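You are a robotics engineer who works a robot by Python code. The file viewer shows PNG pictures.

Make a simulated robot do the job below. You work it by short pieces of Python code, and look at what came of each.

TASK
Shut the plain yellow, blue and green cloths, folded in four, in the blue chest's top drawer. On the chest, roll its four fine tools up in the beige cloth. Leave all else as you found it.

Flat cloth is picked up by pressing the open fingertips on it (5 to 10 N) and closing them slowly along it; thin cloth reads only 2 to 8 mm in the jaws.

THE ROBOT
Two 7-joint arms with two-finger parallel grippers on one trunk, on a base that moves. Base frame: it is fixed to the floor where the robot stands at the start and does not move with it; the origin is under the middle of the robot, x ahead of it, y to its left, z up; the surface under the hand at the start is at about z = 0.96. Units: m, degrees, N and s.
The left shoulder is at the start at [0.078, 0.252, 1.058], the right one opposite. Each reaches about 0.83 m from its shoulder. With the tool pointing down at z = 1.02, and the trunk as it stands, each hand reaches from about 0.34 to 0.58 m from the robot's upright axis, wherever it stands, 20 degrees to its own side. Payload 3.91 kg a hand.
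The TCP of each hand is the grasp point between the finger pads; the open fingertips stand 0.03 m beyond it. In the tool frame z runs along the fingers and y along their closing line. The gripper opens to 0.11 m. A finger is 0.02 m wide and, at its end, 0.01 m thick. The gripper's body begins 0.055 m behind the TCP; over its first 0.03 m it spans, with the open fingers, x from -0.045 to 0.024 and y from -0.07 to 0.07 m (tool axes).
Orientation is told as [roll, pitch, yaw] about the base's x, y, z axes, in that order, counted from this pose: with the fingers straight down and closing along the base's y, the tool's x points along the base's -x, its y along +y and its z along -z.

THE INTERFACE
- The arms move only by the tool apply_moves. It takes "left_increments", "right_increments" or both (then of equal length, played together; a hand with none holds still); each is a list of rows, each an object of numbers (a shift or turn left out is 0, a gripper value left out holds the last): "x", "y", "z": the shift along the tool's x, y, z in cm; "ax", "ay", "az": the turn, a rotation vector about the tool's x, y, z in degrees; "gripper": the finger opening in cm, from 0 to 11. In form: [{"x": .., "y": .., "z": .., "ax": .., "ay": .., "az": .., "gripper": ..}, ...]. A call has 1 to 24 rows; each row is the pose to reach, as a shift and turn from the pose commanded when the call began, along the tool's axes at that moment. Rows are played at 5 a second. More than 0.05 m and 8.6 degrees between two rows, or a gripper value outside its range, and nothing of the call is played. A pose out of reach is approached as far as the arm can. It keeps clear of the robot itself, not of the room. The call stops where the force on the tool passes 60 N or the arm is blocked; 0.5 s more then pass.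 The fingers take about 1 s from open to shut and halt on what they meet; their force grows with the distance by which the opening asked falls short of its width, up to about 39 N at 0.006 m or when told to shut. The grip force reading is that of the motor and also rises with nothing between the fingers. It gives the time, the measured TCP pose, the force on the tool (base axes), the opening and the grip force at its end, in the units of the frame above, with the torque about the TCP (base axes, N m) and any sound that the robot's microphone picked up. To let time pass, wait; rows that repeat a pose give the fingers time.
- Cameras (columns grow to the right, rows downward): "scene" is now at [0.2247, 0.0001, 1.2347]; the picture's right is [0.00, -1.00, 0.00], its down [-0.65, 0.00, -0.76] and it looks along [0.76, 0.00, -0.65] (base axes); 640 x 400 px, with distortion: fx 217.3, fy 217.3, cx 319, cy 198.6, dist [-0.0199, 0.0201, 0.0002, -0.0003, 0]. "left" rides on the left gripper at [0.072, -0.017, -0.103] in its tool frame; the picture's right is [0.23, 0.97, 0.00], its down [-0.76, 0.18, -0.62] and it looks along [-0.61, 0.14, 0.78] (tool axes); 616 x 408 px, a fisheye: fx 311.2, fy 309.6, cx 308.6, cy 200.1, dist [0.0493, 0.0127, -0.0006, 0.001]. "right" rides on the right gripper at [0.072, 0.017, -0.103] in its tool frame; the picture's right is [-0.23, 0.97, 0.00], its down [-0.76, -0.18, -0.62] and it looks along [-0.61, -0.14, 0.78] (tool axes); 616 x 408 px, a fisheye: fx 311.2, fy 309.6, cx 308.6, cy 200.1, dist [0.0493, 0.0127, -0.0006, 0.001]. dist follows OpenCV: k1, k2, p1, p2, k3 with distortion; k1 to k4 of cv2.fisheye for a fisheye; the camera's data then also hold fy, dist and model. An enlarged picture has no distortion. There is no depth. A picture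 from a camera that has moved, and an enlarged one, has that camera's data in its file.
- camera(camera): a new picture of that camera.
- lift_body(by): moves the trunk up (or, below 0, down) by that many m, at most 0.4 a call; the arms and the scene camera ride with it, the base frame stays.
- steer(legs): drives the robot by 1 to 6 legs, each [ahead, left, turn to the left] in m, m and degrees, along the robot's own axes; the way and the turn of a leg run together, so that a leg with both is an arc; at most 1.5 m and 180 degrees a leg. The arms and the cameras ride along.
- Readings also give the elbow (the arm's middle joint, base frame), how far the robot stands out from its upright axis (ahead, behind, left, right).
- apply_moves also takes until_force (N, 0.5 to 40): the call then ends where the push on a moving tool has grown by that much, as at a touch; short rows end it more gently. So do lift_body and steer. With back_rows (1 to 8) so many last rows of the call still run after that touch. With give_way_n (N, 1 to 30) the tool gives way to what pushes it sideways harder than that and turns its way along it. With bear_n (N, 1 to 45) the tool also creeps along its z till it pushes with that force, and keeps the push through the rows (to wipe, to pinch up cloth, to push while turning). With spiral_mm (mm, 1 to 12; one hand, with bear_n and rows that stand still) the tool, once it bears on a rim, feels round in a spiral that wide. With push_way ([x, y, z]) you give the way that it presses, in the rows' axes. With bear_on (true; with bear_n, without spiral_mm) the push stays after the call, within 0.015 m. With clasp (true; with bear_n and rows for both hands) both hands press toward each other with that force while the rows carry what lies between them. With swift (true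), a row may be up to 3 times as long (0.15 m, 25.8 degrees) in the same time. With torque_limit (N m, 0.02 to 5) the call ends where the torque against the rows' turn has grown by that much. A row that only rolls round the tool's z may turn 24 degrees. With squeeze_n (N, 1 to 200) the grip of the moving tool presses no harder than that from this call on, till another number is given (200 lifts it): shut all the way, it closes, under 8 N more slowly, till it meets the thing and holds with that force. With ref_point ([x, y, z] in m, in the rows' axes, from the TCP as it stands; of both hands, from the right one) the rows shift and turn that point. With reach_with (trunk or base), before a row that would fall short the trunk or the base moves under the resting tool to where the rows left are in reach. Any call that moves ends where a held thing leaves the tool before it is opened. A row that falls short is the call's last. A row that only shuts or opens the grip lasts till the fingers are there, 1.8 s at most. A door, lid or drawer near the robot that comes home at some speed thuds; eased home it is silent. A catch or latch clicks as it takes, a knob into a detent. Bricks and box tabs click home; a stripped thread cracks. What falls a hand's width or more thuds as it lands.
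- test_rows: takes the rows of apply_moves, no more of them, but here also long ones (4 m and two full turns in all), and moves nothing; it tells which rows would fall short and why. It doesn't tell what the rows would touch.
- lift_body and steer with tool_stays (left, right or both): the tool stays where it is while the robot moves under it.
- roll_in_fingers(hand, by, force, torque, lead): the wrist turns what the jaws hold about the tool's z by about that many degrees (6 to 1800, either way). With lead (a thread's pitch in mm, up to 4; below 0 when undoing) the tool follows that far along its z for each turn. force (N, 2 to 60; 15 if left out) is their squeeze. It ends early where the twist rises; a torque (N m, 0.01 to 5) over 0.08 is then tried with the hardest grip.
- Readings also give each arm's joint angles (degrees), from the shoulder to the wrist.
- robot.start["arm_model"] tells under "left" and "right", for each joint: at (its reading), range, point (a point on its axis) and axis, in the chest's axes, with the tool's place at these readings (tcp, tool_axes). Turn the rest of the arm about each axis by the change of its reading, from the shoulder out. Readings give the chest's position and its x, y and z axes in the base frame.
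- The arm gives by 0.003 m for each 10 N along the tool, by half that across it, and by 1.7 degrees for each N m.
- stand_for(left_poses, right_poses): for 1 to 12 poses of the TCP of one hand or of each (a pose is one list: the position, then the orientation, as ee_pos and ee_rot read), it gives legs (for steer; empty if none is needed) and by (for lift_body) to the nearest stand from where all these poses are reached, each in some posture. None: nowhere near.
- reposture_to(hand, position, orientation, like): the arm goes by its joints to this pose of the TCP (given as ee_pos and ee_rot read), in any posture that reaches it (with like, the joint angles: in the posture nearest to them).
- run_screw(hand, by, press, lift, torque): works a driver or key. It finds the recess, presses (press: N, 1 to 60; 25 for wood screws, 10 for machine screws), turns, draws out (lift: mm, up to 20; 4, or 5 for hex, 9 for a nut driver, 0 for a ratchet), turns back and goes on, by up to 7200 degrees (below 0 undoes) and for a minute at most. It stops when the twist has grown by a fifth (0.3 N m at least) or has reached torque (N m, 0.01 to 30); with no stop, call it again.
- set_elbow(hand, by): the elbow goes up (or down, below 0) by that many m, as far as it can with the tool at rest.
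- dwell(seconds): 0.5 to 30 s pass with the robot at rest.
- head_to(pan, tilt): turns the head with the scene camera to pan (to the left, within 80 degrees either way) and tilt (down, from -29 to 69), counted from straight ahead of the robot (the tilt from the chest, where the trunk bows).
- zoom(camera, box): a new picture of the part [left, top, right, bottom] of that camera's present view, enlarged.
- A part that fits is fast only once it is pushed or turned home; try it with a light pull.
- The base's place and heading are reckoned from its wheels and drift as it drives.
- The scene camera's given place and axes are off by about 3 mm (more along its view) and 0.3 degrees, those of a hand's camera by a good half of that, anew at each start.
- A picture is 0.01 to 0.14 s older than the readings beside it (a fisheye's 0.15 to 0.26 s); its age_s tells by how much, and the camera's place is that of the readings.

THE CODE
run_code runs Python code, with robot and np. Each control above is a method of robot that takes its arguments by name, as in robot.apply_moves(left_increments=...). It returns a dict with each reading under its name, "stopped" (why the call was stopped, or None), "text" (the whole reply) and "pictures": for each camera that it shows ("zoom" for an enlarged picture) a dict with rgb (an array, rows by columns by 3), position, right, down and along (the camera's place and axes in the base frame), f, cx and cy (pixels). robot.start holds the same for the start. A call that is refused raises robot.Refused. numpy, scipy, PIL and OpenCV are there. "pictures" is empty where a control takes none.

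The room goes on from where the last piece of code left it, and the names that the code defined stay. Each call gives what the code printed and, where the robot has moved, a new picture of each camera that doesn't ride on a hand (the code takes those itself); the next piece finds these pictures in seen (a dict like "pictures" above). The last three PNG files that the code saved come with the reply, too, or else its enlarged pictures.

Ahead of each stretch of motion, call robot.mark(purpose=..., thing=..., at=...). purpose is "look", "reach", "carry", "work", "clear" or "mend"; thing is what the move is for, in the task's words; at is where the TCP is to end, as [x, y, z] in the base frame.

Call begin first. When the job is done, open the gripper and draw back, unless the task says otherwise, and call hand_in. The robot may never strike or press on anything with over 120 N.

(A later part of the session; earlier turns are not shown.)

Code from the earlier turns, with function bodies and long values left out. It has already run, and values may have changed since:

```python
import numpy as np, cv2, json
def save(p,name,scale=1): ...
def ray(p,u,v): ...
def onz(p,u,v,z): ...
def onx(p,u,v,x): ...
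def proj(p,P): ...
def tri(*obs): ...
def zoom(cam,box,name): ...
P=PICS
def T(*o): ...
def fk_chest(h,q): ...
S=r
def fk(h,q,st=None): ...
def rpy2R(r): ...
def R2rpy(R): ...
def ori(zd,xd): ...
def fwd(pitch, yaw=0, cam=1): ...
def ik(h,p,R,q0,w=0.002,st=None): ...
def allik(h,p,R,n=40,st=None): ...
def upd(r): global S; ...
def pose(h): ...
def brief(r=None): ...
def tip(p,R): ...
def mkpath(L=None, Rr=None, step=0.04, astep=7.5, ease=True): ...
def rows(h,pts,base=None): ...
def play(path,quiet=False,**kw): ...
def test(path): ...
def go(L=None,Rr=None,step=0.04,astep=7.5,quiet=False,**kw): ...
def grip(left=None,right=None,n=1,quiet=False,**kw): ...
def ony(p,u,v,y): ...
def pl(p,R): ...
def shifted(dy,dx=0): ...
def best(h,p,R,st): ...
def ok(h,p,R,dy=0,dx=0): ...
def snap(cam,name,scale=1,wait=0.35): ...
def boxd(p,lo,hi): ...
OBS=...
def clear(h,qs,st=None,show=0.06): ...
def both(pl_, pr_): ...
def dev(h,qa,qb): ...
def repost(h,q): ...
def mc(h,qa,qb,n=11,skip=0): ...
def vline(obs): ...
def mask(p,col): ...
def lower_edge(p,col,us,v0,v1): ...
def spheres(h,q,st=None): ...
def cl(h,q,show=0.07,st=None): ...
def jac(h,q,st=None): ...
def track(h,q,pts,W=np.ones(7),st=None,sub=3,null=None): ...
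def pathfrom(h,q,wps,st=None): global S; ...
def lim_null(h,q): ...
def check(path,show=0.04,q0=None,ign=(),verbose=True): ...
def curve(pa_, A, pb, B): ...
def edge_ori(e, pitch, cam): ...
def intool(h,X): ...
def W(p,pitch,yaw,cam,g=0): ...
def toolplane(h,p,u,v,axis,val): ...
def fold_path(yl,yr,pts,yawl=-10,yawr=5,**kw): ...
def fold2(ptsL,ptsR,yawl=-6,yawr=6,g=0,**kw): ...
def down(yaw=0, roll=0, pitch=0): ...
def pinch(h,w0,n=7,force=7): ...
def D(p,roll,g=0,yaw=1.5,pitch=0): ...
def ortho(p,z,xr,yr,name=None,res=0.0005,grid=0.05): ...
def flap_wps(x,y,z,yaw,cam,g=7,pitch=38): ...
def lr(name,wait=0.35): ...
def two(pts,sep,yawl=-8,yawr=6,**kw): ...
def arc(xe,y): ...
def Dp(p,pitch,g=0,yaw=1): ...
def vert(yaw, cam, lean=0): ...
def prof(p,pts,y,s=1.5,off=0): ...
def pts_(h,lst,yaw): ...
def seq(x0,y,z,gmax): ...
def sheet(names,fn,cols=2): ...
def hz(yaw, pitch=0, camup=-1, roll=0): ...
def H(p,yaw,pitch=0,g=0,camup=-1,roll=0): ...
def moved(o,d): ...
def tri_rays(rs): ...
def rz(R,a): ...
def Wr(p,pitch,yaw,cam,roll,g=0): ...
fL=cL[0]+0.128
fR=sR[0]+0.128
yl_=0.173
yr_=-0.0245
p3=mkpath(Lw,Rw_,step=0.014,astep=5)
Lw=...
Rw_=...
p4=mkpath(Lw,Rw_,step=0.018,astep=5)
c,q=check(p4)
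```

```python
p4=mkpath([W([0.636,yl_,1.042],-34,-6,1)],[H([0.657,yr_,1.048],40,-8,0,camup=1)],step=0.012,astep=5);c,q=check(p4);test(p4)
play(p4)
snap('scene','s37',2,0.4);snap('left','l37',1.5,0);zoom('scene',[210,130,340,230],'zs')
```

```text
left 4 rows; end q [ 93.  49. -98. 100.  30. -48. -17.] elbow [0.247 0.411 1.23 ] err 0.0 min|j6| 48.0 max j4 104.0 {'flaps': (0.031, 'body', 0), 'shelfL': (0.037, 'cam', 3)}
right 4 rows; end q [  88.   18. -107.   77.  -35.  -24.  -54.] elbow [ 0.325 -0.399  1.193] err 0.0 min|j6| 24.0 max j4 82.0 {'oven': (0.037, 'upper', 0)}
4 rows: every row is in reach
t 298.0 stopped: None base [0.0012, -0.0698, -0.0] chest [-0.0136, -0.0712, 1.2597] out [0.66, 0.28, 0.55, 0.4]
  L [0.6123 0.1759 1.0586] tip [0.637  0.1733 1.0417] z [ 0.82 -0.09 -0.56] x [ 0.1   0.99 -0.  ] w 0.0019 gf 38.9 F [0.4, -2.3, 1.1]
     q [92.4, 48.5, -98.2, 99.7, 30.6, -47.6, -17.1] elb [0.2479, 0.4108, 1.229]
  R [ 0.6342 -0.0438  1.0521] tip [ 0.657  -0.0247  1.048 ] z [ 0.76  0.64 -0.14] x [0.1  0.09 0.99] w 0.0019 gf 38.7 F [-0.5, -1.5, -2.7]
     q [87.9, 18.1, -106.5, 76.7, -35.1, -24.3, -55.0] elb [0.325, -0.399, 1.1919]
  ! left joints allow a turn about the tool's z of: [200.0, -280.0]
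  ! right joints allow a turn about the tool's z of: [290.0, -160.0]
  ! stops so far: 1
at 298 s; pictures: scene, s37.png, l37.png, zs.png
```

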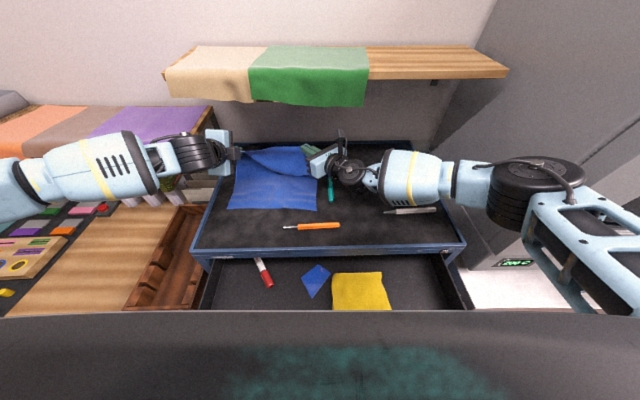

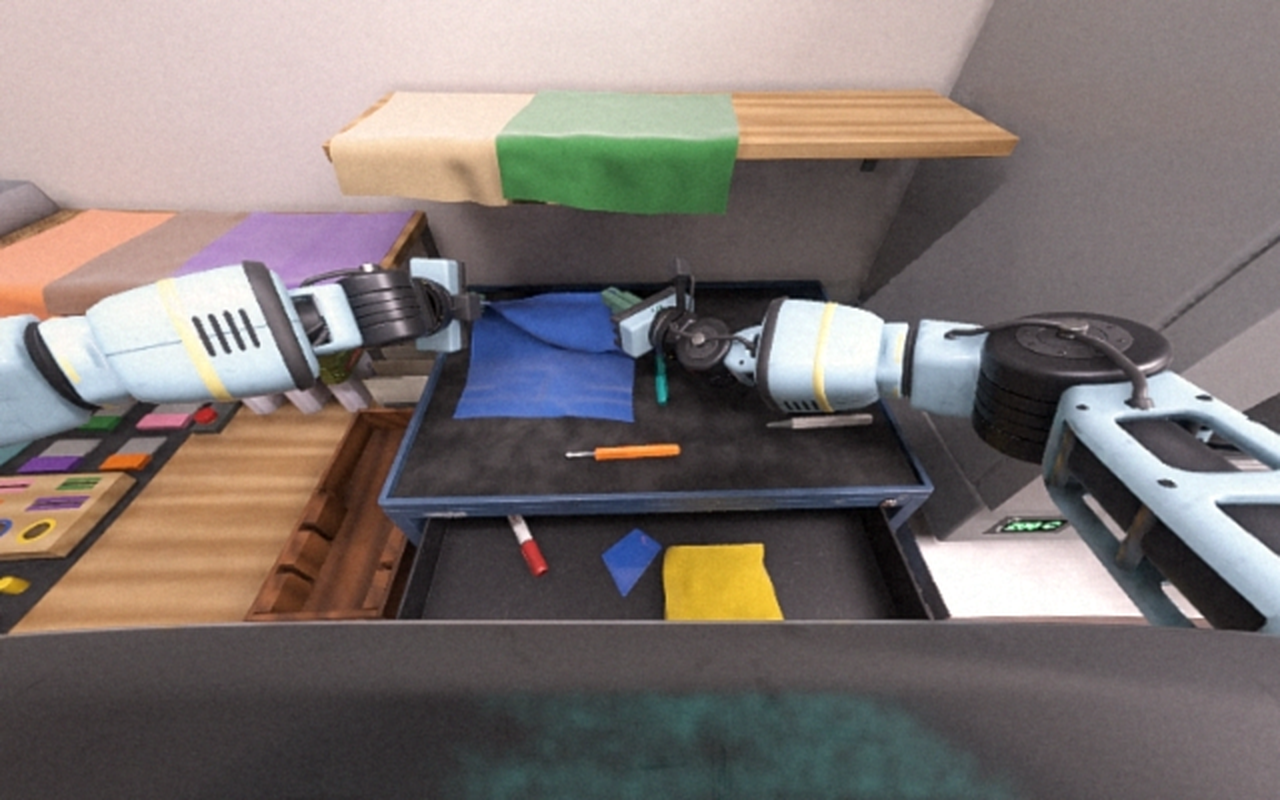

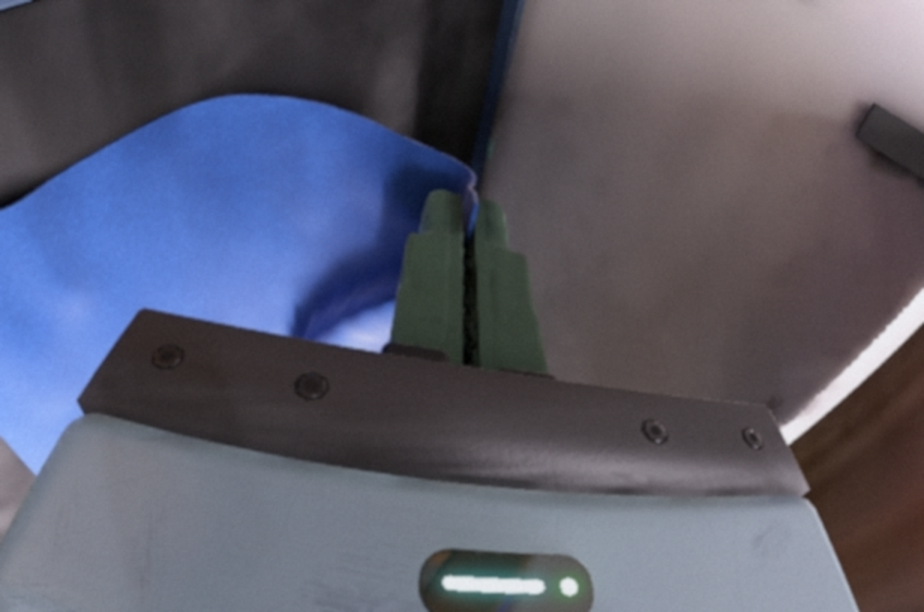

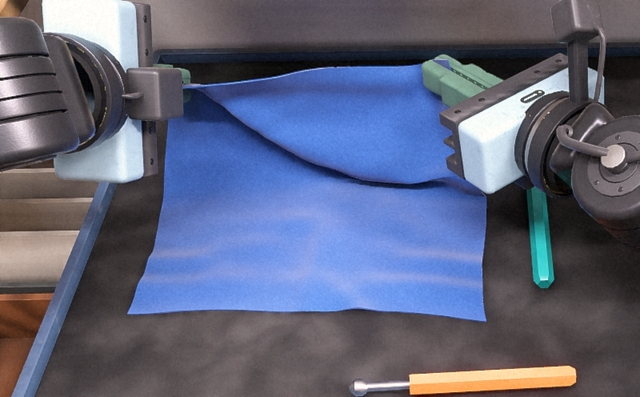

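```python
Lw=[W([0.615,yl_,1.060],-34,-6,1),W([0.583,yl_,1.060],-40,-6,1),W([0.543,yl_,1.040],-46,-6,1),W([0.520,yl_,1.012],-51,-5,1),W([0.506,yl_,0.986],-55,-4,1)]
Rw_=[H([0.628,yr_,1.072],40,-5,0,camup=1),H([0.592,yr_,1.071],40,-7,0,camup=1,roll=-4),H([0.552,yr_,1.052],42,-12,0,camup=1,roll=-14),H([0.533,yr_+0.002,1.034],44,-17,0,camup=1,roll=-24),H([0.526,yr_+0.003,1.024],45,-20,0,camup=1,roll=-30)]
p5=mkpath(Lw,Rw_,step=0.016,astep=5);c,q=check(p5)
if c>0.012:
    robot.mark(purpose='work',thing='blue cloth',at=list(p5['left'][-1][0]))
    play(p5)
    lr('a38');zoom('scene',[210,150,340,230],'zs');zoom('left',[220,60,440,200],'zl')
```

```text
left 13 rows; end q [  94.   55. -102.  117.   47.  -63.  -18.] elbow [0.221 0.436 1.237] err 0.0 min|j6| 48.0 max j4 118.0 {'flaps': (0.028, 'body', 1)}
right 13 rows; end q [ 106.   19. -129.  106.  -17.  -39.  -85.] elbow [ 0.328 -0.408  1.286] err 0.0 min|j6| 26.0 max j4 106.0 {'oven': (0.023, 'upper', 6), 'chest': (0.026, 'body', 12)}
t 301.3 stopped: None base [0.0012, -0.0698, -0.0] chest [-0.0137, -0.0713, 1.2599] out [0.53, 0.28, 0.58, 0.41]
  L [0.4883 0.1739 1.0103] tip [0.5055 0.1728 0.9857] z [ 0.57 -0.04 -0.82] x [0.07 1.   0.  ] w 0.0019 gf 39.3 F [0.0, -1.6, 0.9]
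     q [93.7, 54.9, -101.6, 117.4, 47.0, -63.2, -18.4] elb [0.2211, 0.436, 1.235]
  R [ 0.5062 -0.0415  1.0349] tip [ 0.526  -0.0215  1.0245] z [ 0.66  0.67 -0.35] x [-0.14  0.56  0.82] w 0.0019 gf 38.5 F [-0.8, -1.7, -2.0]
     q [106.5, 18.8, -129.2, 105.8, -16.9, -38.2, -84.6] elb [0.3279, -0.4079, 1.287]
  ! left joints allow a turn about the tool's z of: [180.0, -270.0]
  ! right joints allow a turn about the tool's z of: [320.0, -110.0]
  ! stops so far: 1
at 301 s; pictures: scene, lra38.png, zs.png, zl.png
```

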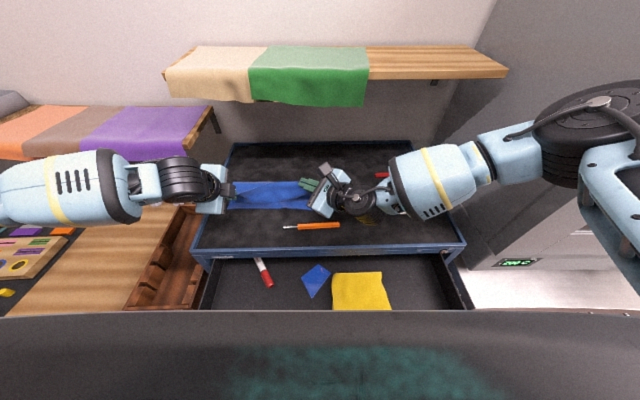

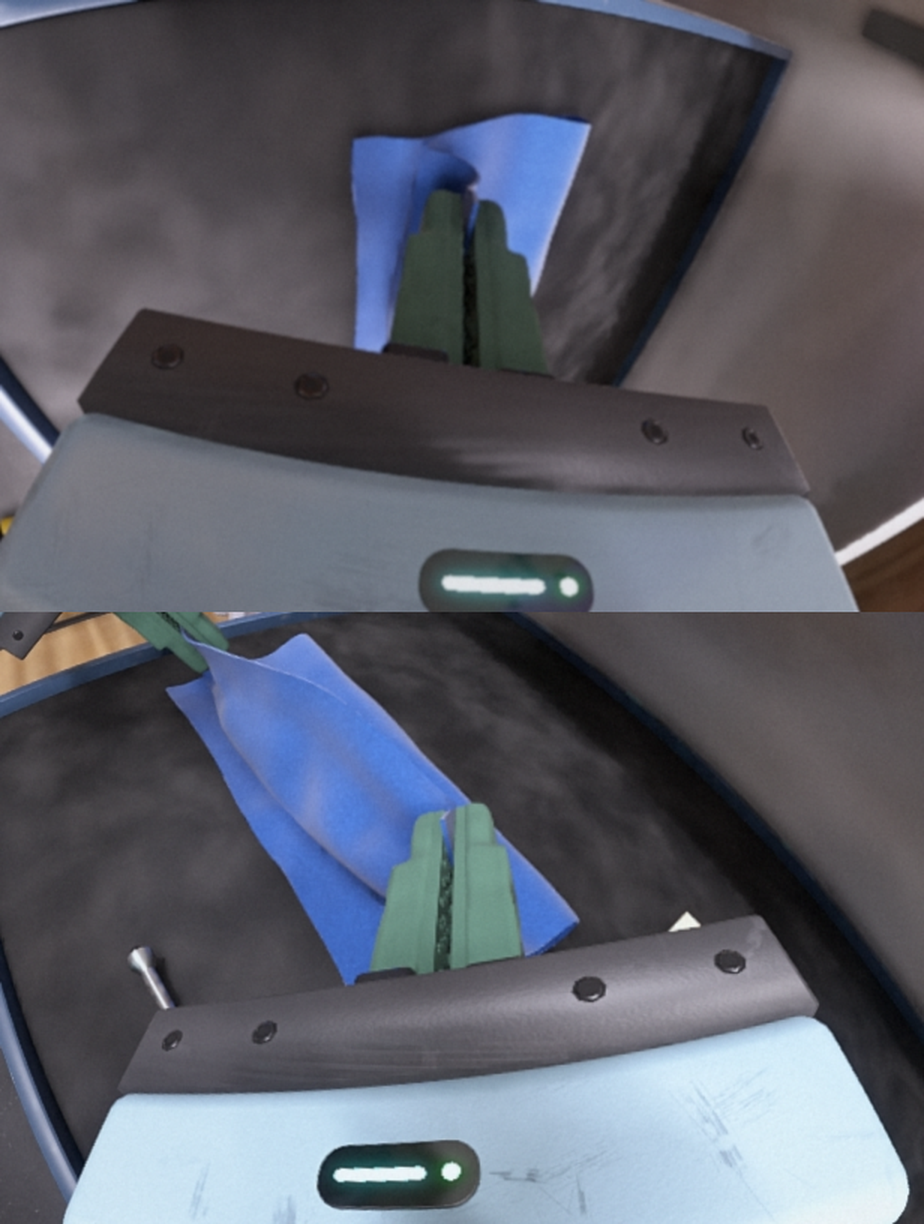

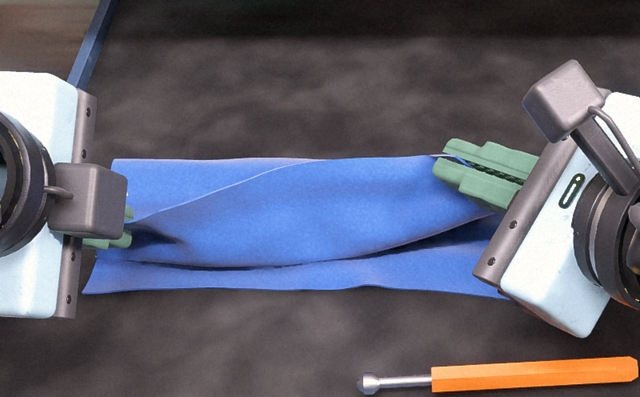

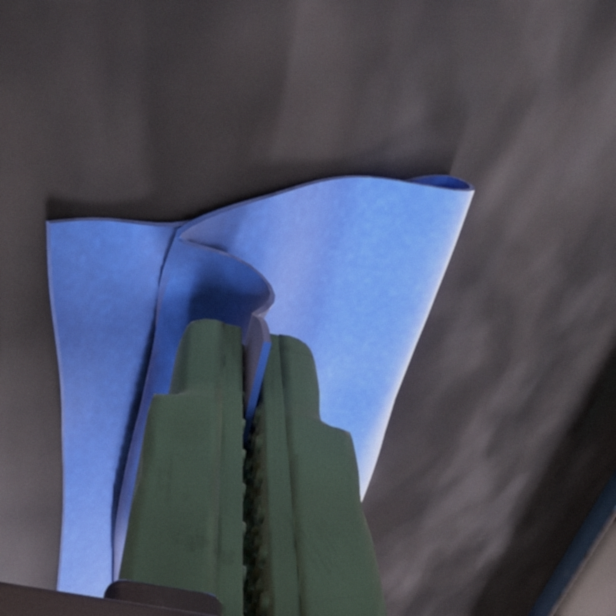

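```python
print('foldR',onz(P['ra38'],579/1.5,(920-612)/1.5,0.961),'foldL',onz(P['la38'],590/1.5,124/1.5,0.961),'cornerL',onz(P['la38'],353/1.5,138/1.5,0.957))
Lw=[W([0.53,yl_,1.035],-48,-4,1),W([0.585,yl_,1.075],-38,-3,1),W([0.64,yl_,1.06],-36,0,1),W([0.68,yl_,1.02],-42,1,1)]
Rw_=[H([0.55,yr_+0.002,1.062],43,-12,0,camup=1,roll=-16),H([0.603,yr_,1.09],40,-6,0,camup=1,roll=-2),H([0.66,yr_,1.072],38,-7,0,camup=1,roll=4),H([0.70,yr_,1.035],36,-14,0,camup=1,roll=8)]
p4=mkpath(Lw,Rw_,step=0.022,astep=5);c,q=check(p4);test(p4)
if c>0.012:
    robot.mark(purpose='mend',thing='blue cloth',at=list(p4['left'][-1][0]))
    play(p4)
    snap('scene','s39',2,0.4);snap('left','l39',1.5,0);zoom('scene',[210,130,340,230],'zs')
```

```text
foldR [ 0.594  -0.0589  0.961 ] foldL [0.5855 0.195  0.961 ] cornerL [0.4773 0.1939 0.957 ]
left 13 rows; end q [ 93.  38. -98.  83.  43. -50. -23.] elbow [0.284 0.364 1.23 ] err 0.0 min|j6| 50.0 max j4 119.0 {'flaps': (0.014, 'body', 8), 'shelfL': (0.011, 'cam', 12)}
right 13 rows; end q [  90.   12. -109.   64.  -20.  -18.  -55.] elbow [ 0.333 -0.362  1.201] err 0.0 min|j6| 18.0 max j4 106.0 {'oven': (0.021, 'upper', 4), 'flaps': (0.027, 'cam', 8), 'chest': (0.033, 'body', 0)}
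13 rows: every row is in reach
at 301 s; pictures: scene
```

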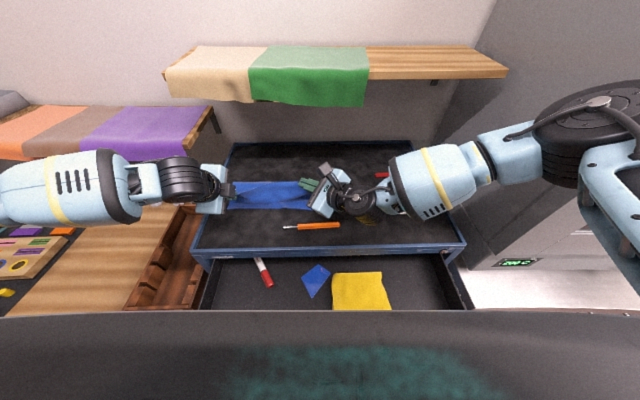

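```python
Lw=[W([0.53,yl_,1.035],-48,-4,1),W([0.585,yl_-0.002,1.073],-37,-3,1),W([0.635,yl_-0.004,1.057],-35,1,1),W([0.672,yl_-0.005,1.02],-42,2,1)]
Rw_=[H([0.55,yr_+0.002,1.062],43,-12,0,camup=1,roll=-16),H([0.603,yr_-0.002,1.088],40,-6,0,camup=1,roll=-2),H([0.657,yr_-0.003,1.07],37,-7,0,camup=1,roll=4),H([0.695,yr_-0.004,1.035],34,-14,0,camup=1,roll=8)]
p4=mkpath(Lw,Rw_,step=0.022,astep=5);c,q=check(p4)
if c>0.012:
    robot.mark(purpose='mend',thing='blue cloth',at=list(p4['left'][-1][0]))
    play(p4)
    snap('scene','s39',2,0.4);snap('left','l39',1.5,0);zoom('scene',[210,130,340,230],'zs')
```

```text
left 13 rows; end q [ 93.  38. -98.  86.  42. -53. -20.] elbow [0.284 0.364 1.23 ] err 0.0 min|j6| 53.0 max j4 119.0 {'flaps': (0.02, 'body', 8), 'shelfL': (0.022, 'cam', 12)}
right 13 rows; end q [  91.   12. -110.   67.  -17.  -22.  -56.] elbow [ 0.333 -0.366  1.205] err 0.0 min|j6| 22.0 max j4 106.0 {'oven': (0.02, 'upper', 5), 'flaps': (0.031, 'cam', 9), 'chest': (0.033, 'body', 0)}
t 304.5 stopped: None base [0.0012, -0.0698, -0.0] chest [-0.013, -0.0712, 1.2594] out [0.7, 0.28, 0.51, 0.37]
  L [0.6492 0.1665 1.0403] tip [0.6716 0.1673 1.0204] z [ 0.75  0.03 -0.66] x [-0.03  1.    0.  ] w 0.0019 gf 38.6 F [-0.1, -2.1, 1.0]
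     q [93.6, 38.5, -98.8, 86.1, 41.2, -52.8, -19.4] elb [0.284, 0.3652, 1.2301]
  R [ 0.6702 -0.0439  1.0428] tip [ 0.6943 -0.0276  1.0357] z [ 0.8   0.54 -0.24] x [0.27 0.02 0.96] w 0.0019 gf 38.7 F [0.3, -1.9, -2.8]
     q [90.8, 12.4, -109.7, 67.5, -17.3, -22.6, -56.4] elb [0.3338, -0.3669, 1.2037]
  ! left joints allow a turn about the tool's z of: [180.0, -270.0]
  ! right joints allow a turn about the tool's z of: [250.0, -160.0]
  ! stops so far: 1
at 305 s; pictures: scene, s39.png, l39.png, zs.png
```

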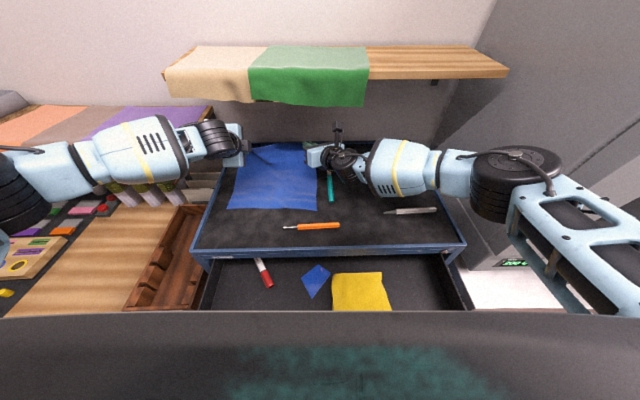

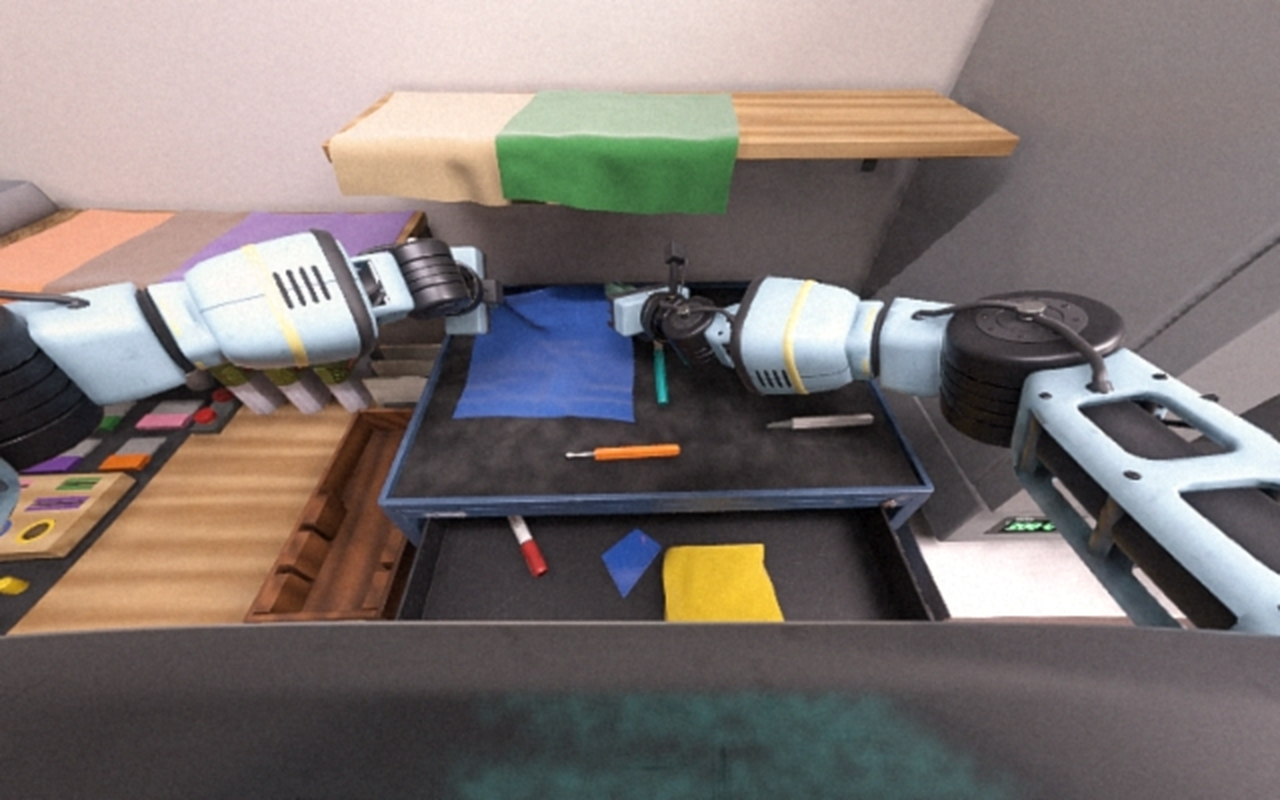

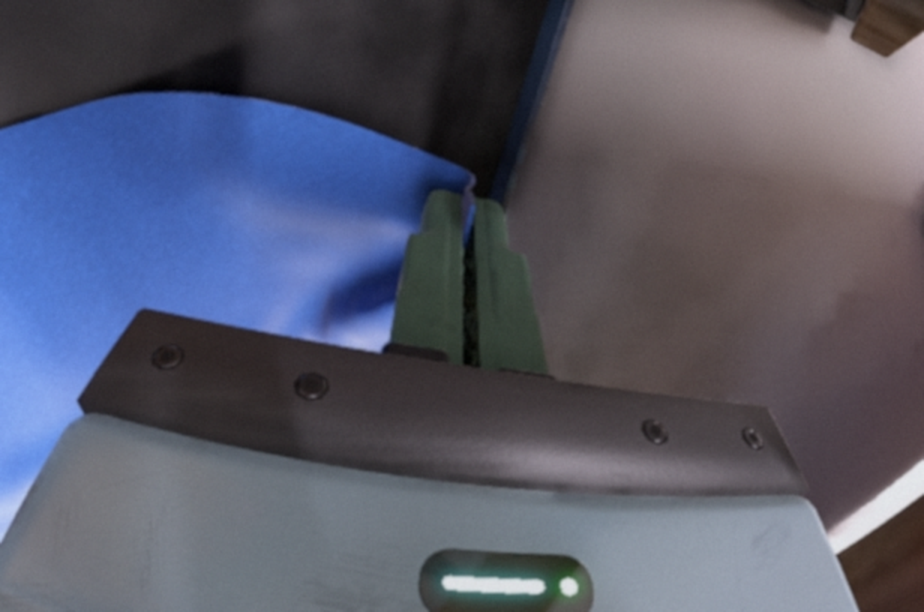

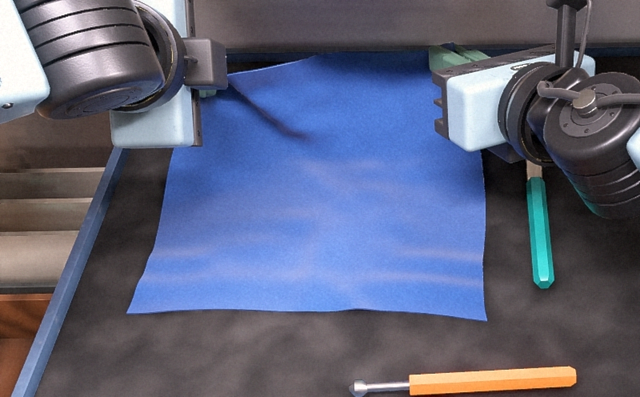

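```python
Lw=[W([0.63,yl_-0.003,1.024],-42,0,1),W([0.575,yl_,1.02],-46,-3,1),W([0.533,yl_,1.004],-51,-4,1),W([0.507,yl_,0.984],-55,-4,1)]
Rw_=[H([0.65,yr_-0.002,1.038],36,-13,0,camup=1,roll=0),H([0.593,yr_,1.036],39,-15,0,camup=1,roll=-10),H([0.55,yr_+0.002,1.03],43,-18,0,camup=1,roll=-22),H([0.524,yr_+0.003,1.023],45,-21,0,camup=1,roll=-32)]
p5=mkpath(Lw,Rw_,step=0.018,astep=5);c,q=check(p5)
print('lowest body',min((pe+Re@[x,y,z])[2] for pe,Re,_ in p5['right'] for x in(-0.045,0.024) for y in(-0.07,0.07) for z in(-0.055,-0.085)))
if c>0.012:
    robot.mark(purpose='work',thing='blue cloth',at=list(p5['left'][-1][0]))
    play(p5)
    lr('a40');zoom('scene',[210,150,340,230],'zs');zoom('left',[220,60,440,200],'zl')
```

```text
left 12 rows; end q [  94.   55. -102.  117.   47.  -62.  -18.] elbow [0.221 0.436 1.236] err 0.0 min|j6| 53.0 max j4 117.0 {'shelfL': (0.027, 'cam', 0)}
right 12 rows; end q [ 109.   17. -132.  106.  -17.  -39.  -84.] elbow [ 0.329 -0.399  1.299] err 0.0 min|j6| 24.0 max j4 106.0 {'chest': (0.026, 'body', 11)}
lowest body 0.9832032683730225
t 307.5 stopped: None base [0.0012, -0.0698, -0.0] chest [-0.0133, -0.0712, 1.2598] out [0.53, 0.28, 0.58, 0.41]
  L [0.4908 0.1752 1.0093] tip [0.5077 0.1739 0.9846] z [ 0.56 -0.04 -0.82] x [ 0.07  1.   -0.  ] w 0.0019 gf 39.2 F [0.3, -1.2, 0.8]
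     q [94.0, 54.9, -101.8, 116.7, 47.9, -62.4, -19.2] elb [0.221, 0.436, 1.2359]
  R [ 0.5044 -0.0417  1.0341] tip [ 0.5242 -0.0219  1.0233] z [ 0.66  0.66 -0.36] x [-0.16  0.59  0.79] w 0.0019 gf 39.0 F [-0.3, -1.2, -2.4]
     q [107.5, 18.3, -130.0, 106.2, -15.5, -38.3, -86.8] elb [0.3279, -0.4049, 1.2919]
  ! left joints allow a turn about the tool's z of: [180.0, -270.0]
  ! right joints allow a turn about the tool's z of: [320.0, -110.0]
  ! stops so far: 1
at 308 s; pictures: scene, lra40.png, zs.png, zl.png
```

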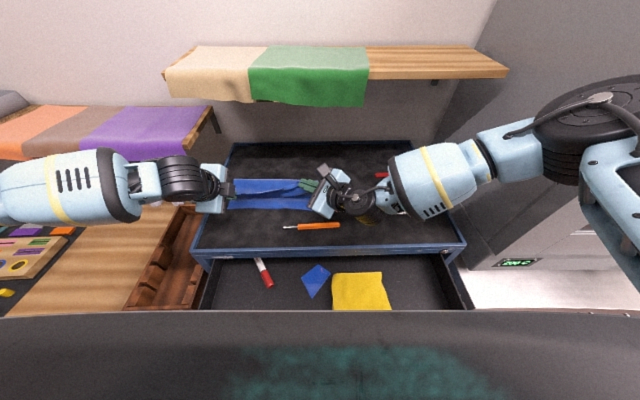

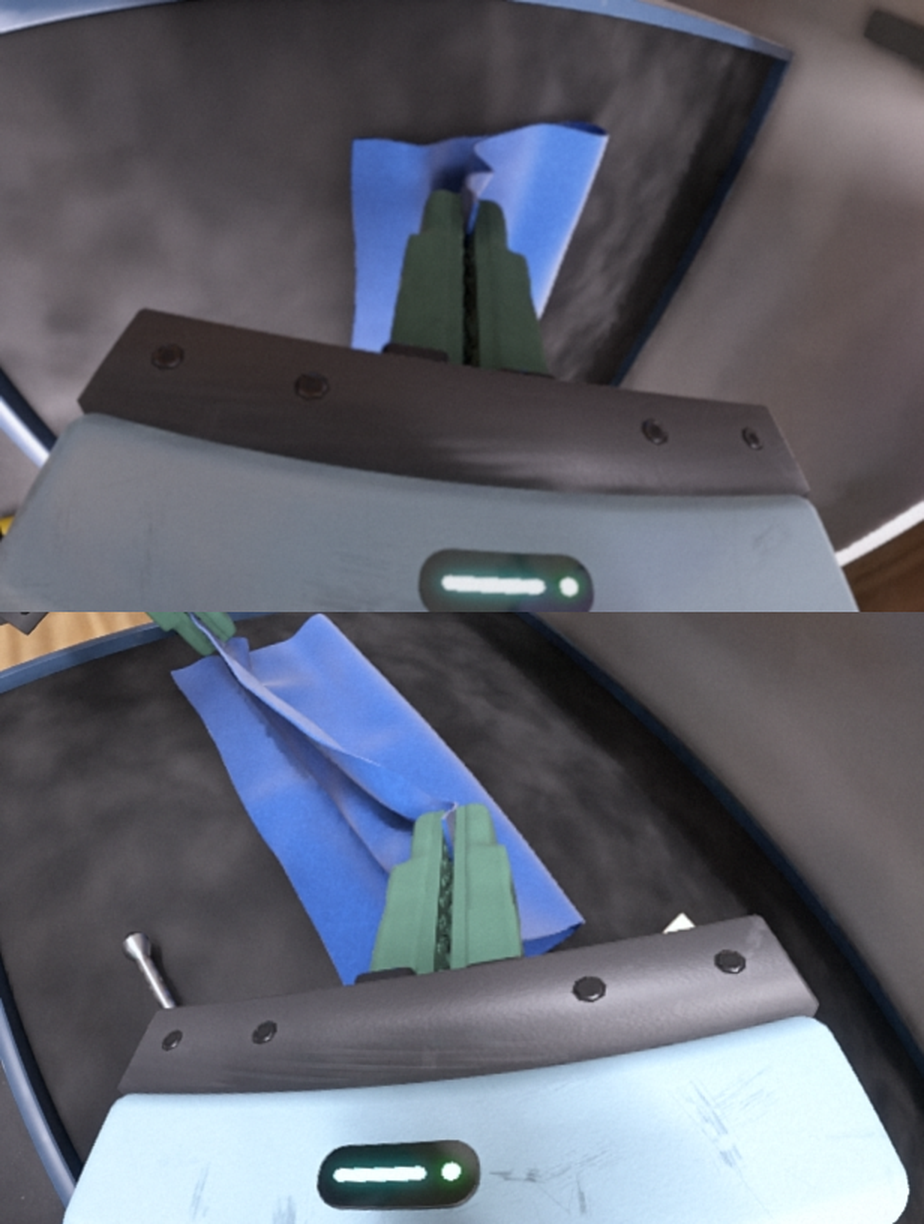

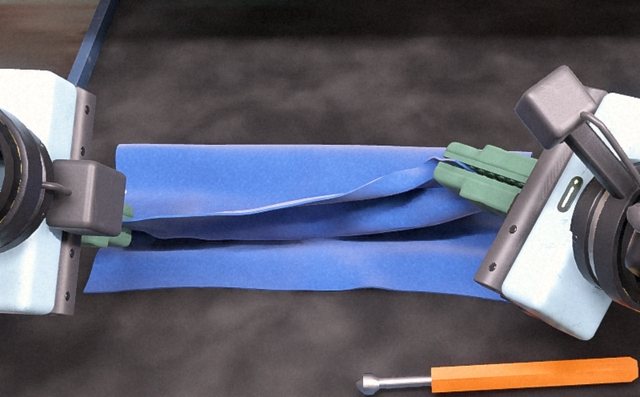

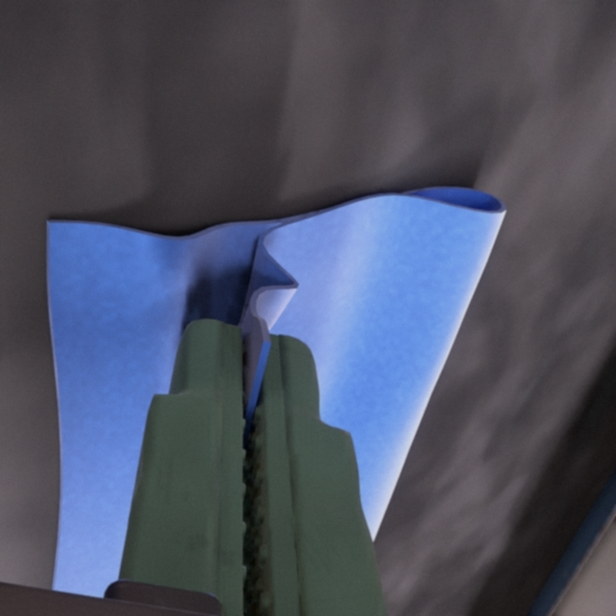

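```python
print('foldR',onz(P['ra40'],585/1.5,(922-612)/1.5,0.961),'foldL',onz(P['zl'],505,211,0.962),'cornerL',onz(P['zl'],47,221,0.957),[onz(P['zs'],u,v,z).round(3) for u,v,z in [(118,145,0.962),(320,144,0.962),(530,152,0.962),(83,293,0.958),(320,291,0.958),(498,298,0.958)]])
p6=mkpath([W([0.494,yl_+0.001,0.979],-52,-4,1)],[H([0.503,yr_+0.004,1.017],48,-25,0,camup=1,roll=-45)],step=0.008,astep=4);c,q=check(p6)
print('lowest body',min((pe+Re@[x,y,z])[2] for pe,Re,_ in p6['right'] for x in(-0.045,0.024) for y in(-0.07,0.07) for z in(-0.055,-0.085)))
play(p6)
lr('a41');zoom('scene',[210,150,340,230],'zs');zoom('left',[220,60,440,200],'zl')
```

```text
foldR [ 0.5975 -0.0635  0.961 ] foldL [0.5996 0.1909 0.962 ] cornerL [0.4788 0.195  0.957 ] [array([0.608, 0.204, 0.962]), array([0.609, 0.072, 0.962]), array([ 0.601, -0.066,  0.962]), array([0.486, 0.193, 0.958]), array([0.487, 0.056, 0.958]), array([ 0.482, -0.048,  0.958])]
left 5 rows; end q [  92.   57. -102.  121.   40.  -63.  -14.] elbow [0.211 0.444 1.229] err 0.0 min|j6| 62.0 max j4 121.0 {'chest': (0.032, 'body', 4)}
right 5 rows; end q [ 113.   15. -136.  109.  -15.  -37.  -95.] elbow [ 0.328 -0.39   1.321] err 0.0 min|j6| 37.0 max j4 109.0 {'chest': (0.022, 'body', 4)}
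lowest body 0.9792240683115436
t 309.1 stopped: None base [0.0012, -0.0698, -0.0] chest [-0.0129, -0.0711, 1.2594] out [0.51, 0.28, 0.58, 0.41]
  L [0.4751 0.1751 1.0023] tip [0.4936 0.1739 0.9787] z [ 0.62 -0.04 -0.79] x [0.07 1.   0.  ] w 0.0019 gf 39.3 F [0.1, -1.6, 0.8]
     q [91.8, 56.9, -102.4, 121.4, 39.6, -62.8, -14.1] elb [0.211, 0.4441, 1.2281]
  R [ 0.4846 -0.0411  1.0298] tip [ 0.5028 -0.0209  1.0171] z [ 0.61  0.67 -0.42] x [-0.33  0.7   0.64] w 0.0019 gf 39.3 F [-0.2, -1.5, -2.1]
     q [109.8, 18.4, -131.2, 109.1, -12.2, -35.5, -102.6] elb [0.327, -0.4061, 1.303]
  ! left joints allow a turn about the tool's z of: [180.0, -270.0]
  ! right joints allow a turn about the tool's z of: [330.0, -90.0]
  ! stops so far: 1
at 309 s; pictures: scene, lra41.png, zs.png, zl.png
```

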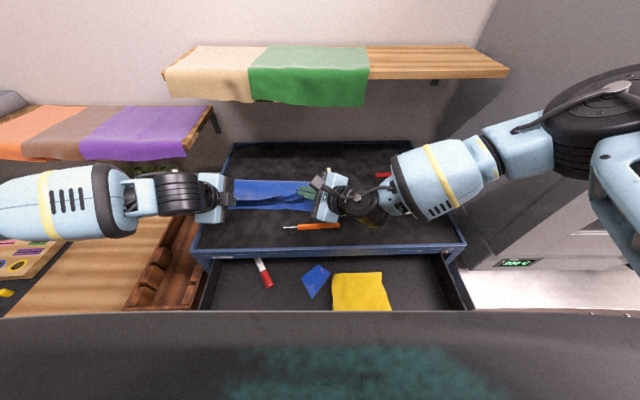

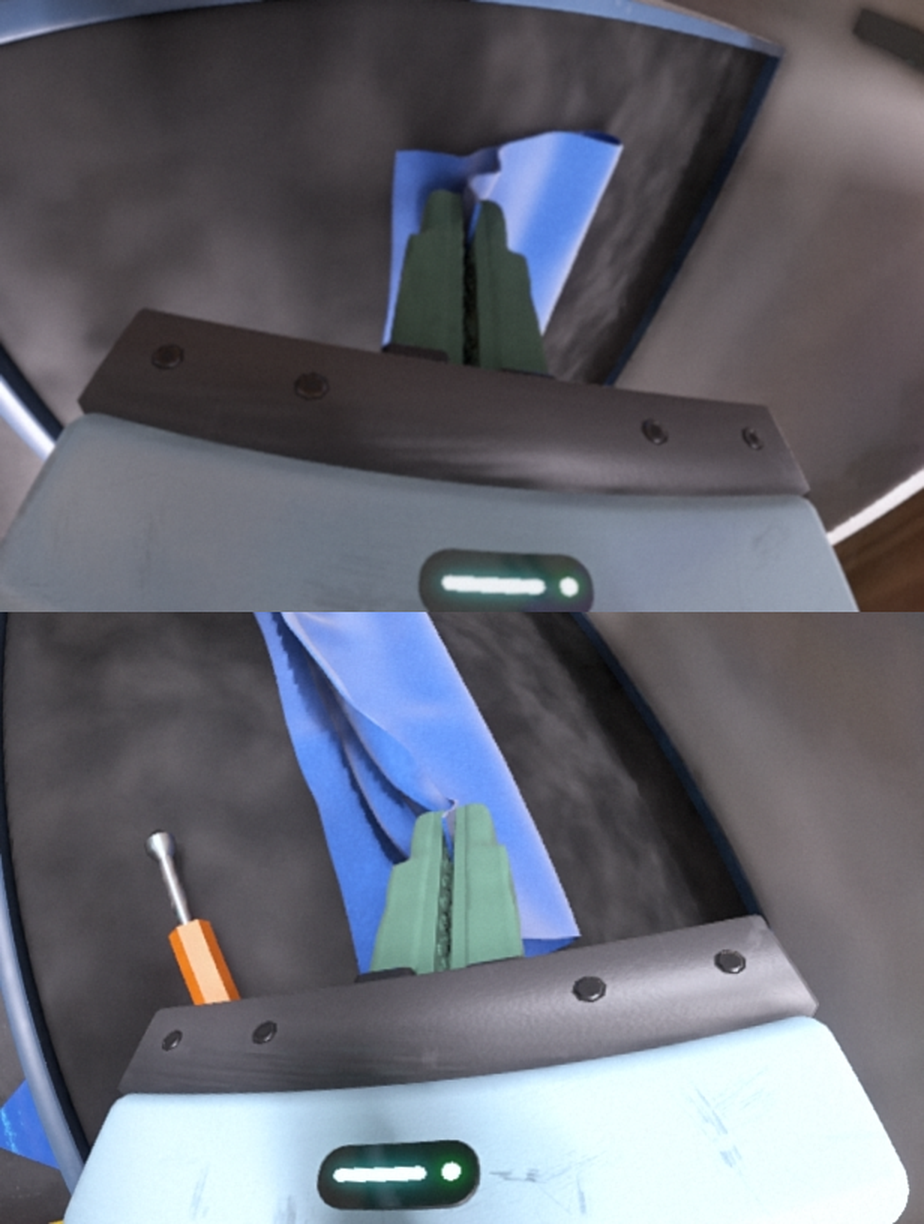

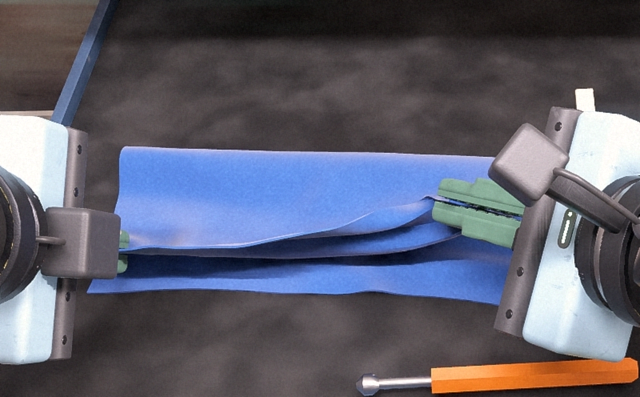

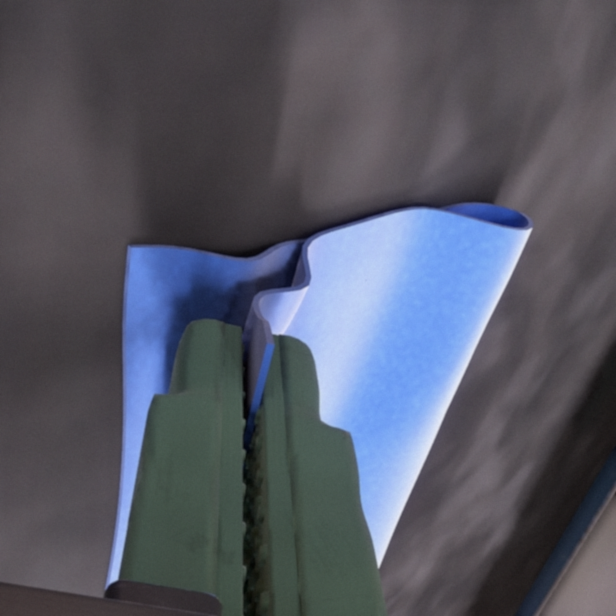

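```python
pl0,Rl0=pose('left');pr0,Rr0=pose('right')
robot.mark(purpose='clear',thing='blue cloth',at=list(pl0-0.05*Rl0[:,2]))
p7=mkpath([(pl0+[0,0,0.001],Rl0,1.5),(pl0+[-0.028,0.002,0.008],Rl0,2.0),(pl0+[-0.035,0.004,0.05],Rl0,3)],
          [(pr0+[0,0,0.002],Rr0,1.8),(pr0+[-0.026,-0.028,0.008],Rr0,2.5),(pr0+[-0.03,-0.045,0.05],Rr0,3)],step=[0.01,0.014,0.025],ease=False)
c,q=check(p7)
grip(1.5,1.8,quiet=True)
play(p7)
lr('a42');zoom('scene',[210,150,340,230],'zs')
```

```text
left 5 rows; end q [  97.   62. -100.  131.   45.  -69.  -15.] elbow [0.189 0.461 1.248] err 0.0 min|j6| 63.0 max j4 131.0 {'chest': (0.034, 'body', 0)}
right 5 rows; end q [ 119.   27. -134.  122.  -10.  -36. -104.] elbow [ 0.3   -0.455  1.349] err 0.0 min|j6| 36.0 max j4 122.0 {'oven': (0.012, 'upper', 4), 'chest': (0.026, 'body', 0)}
t 311.8 stopped: None base [0.0012, -0.0698, -0.0] chest [-0.0128, -0.0711, 1.2595] out [0.49, 0.28, 0.6, 0.47]
  L [0.4402 0.179  1.0522] tip [0.4588 0.1777 1.0287] z [ 0.62 -0.04 -0.78] x [0.07 1.   0.  ] w 0.0298 gf 0.1 F [0.2, -1.7, 0.9]
     q [96.9, 62.1, -100.0, 131.0, 45.1, -68.8, -14.7] elb [0.1888, 0.461, 1.2481]
  R [ 0.4543 -0.0852  1.0797] tip [ 0.4725 -0.065   1.0671] z [ 0.61  0.67 -0.42] x [-0.33  0.7   0.64] w 0.0298 gf 0.1 F [0.0, -1.7, -2.2]
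     q [116.7, 29.0, -130.3, 122.1, -6.7, -35.6, -109.9] elb [0.299, -0.464, 1.335]
  ! left joints allow a turn about the tool's z of: [180.0, -200.0]
  ! right joints allow a turn about the tool's z of: [360.0, -90.0]
  ! stops so far: 1
at 312 s; pictures: scene, lra42.png, zs.png
```

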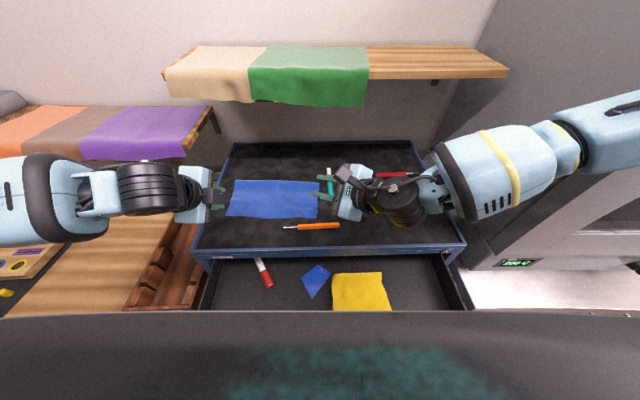

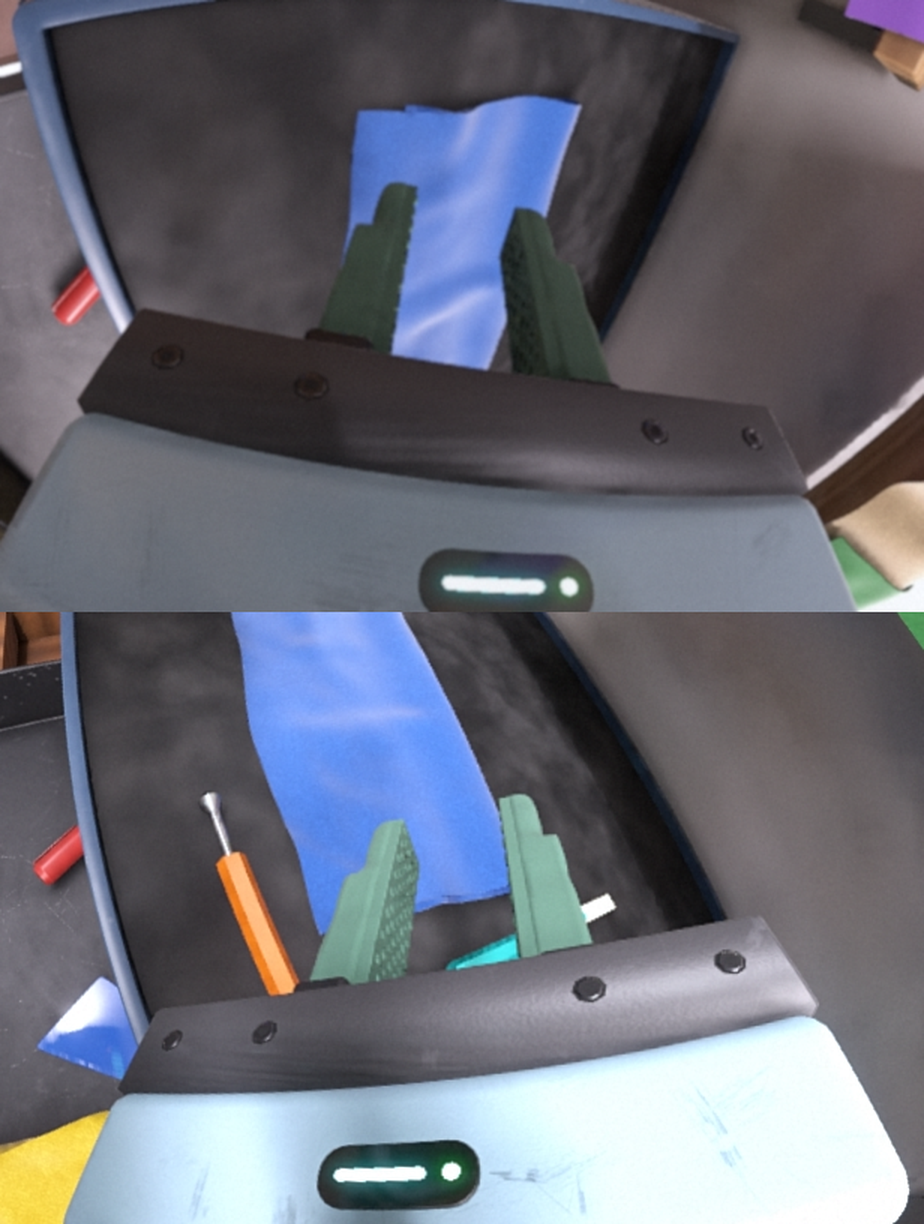

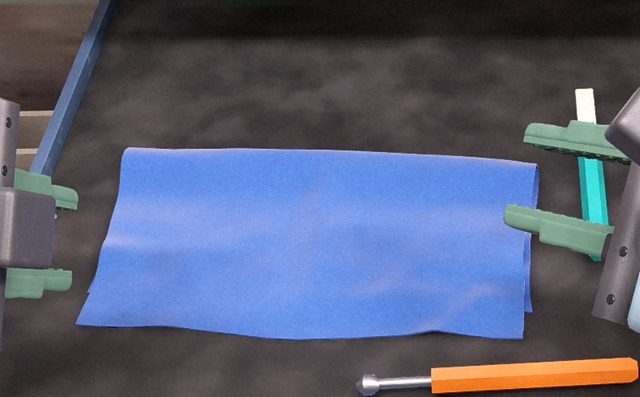

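```python
for nm,u,v in [('TL',75,324),('TR',523,338),('BL',88,293),('BR',532,313),('FL',124,148),('FR',538,164),('TM',300,338),('FM',315,150)]: print(nm,onz(P['zs'],u,v,0.96).round(4))
print('Lcam TL',onz(P['la42'],357/1.5,111/1.5,0.959),'BL',onz(P['la42'],407/1.5,106/1.5,0.957),'FL',onz(P['la42'],581/1.5,105/1.5,0.961))
rng=np.random.default_rng(3);res=[]
def minclr(h,path,obs=('oven','drawer','chest','torso','head','flaps','shelf')):
    qs=track(h,S[h+'_joint angles'],path[h],sub=2,null=lim_null);qq=np.vstack([qs,(qs[1:]+qs[:-1])/2,(np.array(S[h+'_joint angles'])+qs[0])/2])
    return min(boxd(c,*OBS[o])-r for q_ in qq for nm,c,r in spheres(h,q_) for o in obs if nm!='fing' and not(o=='torso' and nm=='upper')),qs
for k in range(60):
    a=([rng.uniform(0.45,0.52),rng.uniform(-0.2,-0.1),rng.uniform(1.1,1.22)],rng.uniform(30,55),rng.uniform(-35,-5),rng.uniform(-60,0))
    rl=rng.choice([0,45,90])
    pR=mkpath(None,[H(a[0],a[1],a[2],5,camup=1,roll=a[3]),H([0.48,-0.25,1.32],28,2,7,camup=1,roll=rl)],step=0.04)
    d,qs=minclr('right',pR)
    res.append((round(d,3),np.round(a[0],3),np.round(a[1:]),rl,qs[-1].round(),np.abs(qs[:,5]).min().round(),fk('right',qs[-1])[2][3].round(2),len(qs),pR))
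res.sort(key=lambda r:-r[0])
for r in res[:8]: print(r[:-1])
print('now',cl('right',S['right_joint angles']))
```

```text
TL [0.4619 0.1901 0.96  ]
TR [ 0.4524 -0.0627  0.96  ]
BL [0.4845 0.1891 0.96  ]
BR [ 0.4701 -0.0676  0.96  ]
FL [0.6069 0.2002 0.96  ]
FR [ 0.5922 -0.0709  0.96  ]
TM [0.4523 0.0617 0.96  ]
FM [0.6052 0.0749 0.96  ]
Lcam TL [0.4539 0.1925 0.959 ] BL [0.4791 0.1918 0.957 ] FL [0.5962 0.1892 0.961 ]
(np.float64(0.009), array([ 0.504, -0.106,  1.165]), array([ 30., -33., -35.]), np.int64(0), array([ 133.,   68., -116.,  138.,    4.,  -39.,  -80.]), np.float64(36.0), array([ 0.14, -0.62,  1.33]), 12)
(np.float64(0.008), array([ 0.505, -0.121,  1.106]), array([ 39., -32., -48.]), np.int64(90), array([ 97.,  70., -77., 138.,  16., -41., -11.]), np.float64(12.0), array([ 0.15, -0.63,  1.26]), 22)
(np.float64(0.008), array([ 0.481, -0.113,  1.168]), array([ 54., -35., -40.]), np.int64(0), array([ 132.,   68., -115.,  138.,    4.,  -39.,  -81.]), np.float64(6.0), array([ 0.14, -0.62,  1.33]), 13)
(np.float64(0.007), array([ 0.456, -0.176,  1.196]), array([ 45., -32., -34.]), np.int64(45), array([ 120.,   70., -102.,  138.,    9.,  -39.,  -43.]), np.float64(12.0), array([ 0.14, -0.63,  1.3 ]), 18)
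(np.float64(0.007), array([ 0.464, -0.107,  1.129]), array([ 34., -27., -40.]), np.int64(0), array([ 131.,   69., -114.,  138.,    5.,  -39.,  -81.]), np.float64(39.0), array([ 0.14, -0.62,  1.33]), 10)
(np.float64(0.007), array([ 0.462, -0.138,  1.208]), array([ 52., -31., -23.]), np.int64(0), array([ 134.,   68., -118.,  138.,    4.,  -39.,  -79.]), np.float64(8.0), array([ 0.14, -0.62,  1.33]), 12)
(np.float64(0.007), array([ 0.501, -0.141,  1.208]), array([ 48., -26., -41.]), np.int64(0), array([ 132.,   68., -115.,  138.,    4.,  -39.,  -81.]), np.float64(12.0), array([ 0.14, -0.62,  1.33]), 13)
(np.float64(0.006), array([ 0.511, -0.19 ,  1.202]), array([ 40., -21., -51.]), np.int64(90), array([ 99.,  70., -78., 138.,  16., -41., -10.]), np.float64(12.0), array([ 0.15, -0.63,  1.26]), 26)
now {'oven': (0.006, 'upper')}
at 312 s; pictures: none, as the robot has not moved
```

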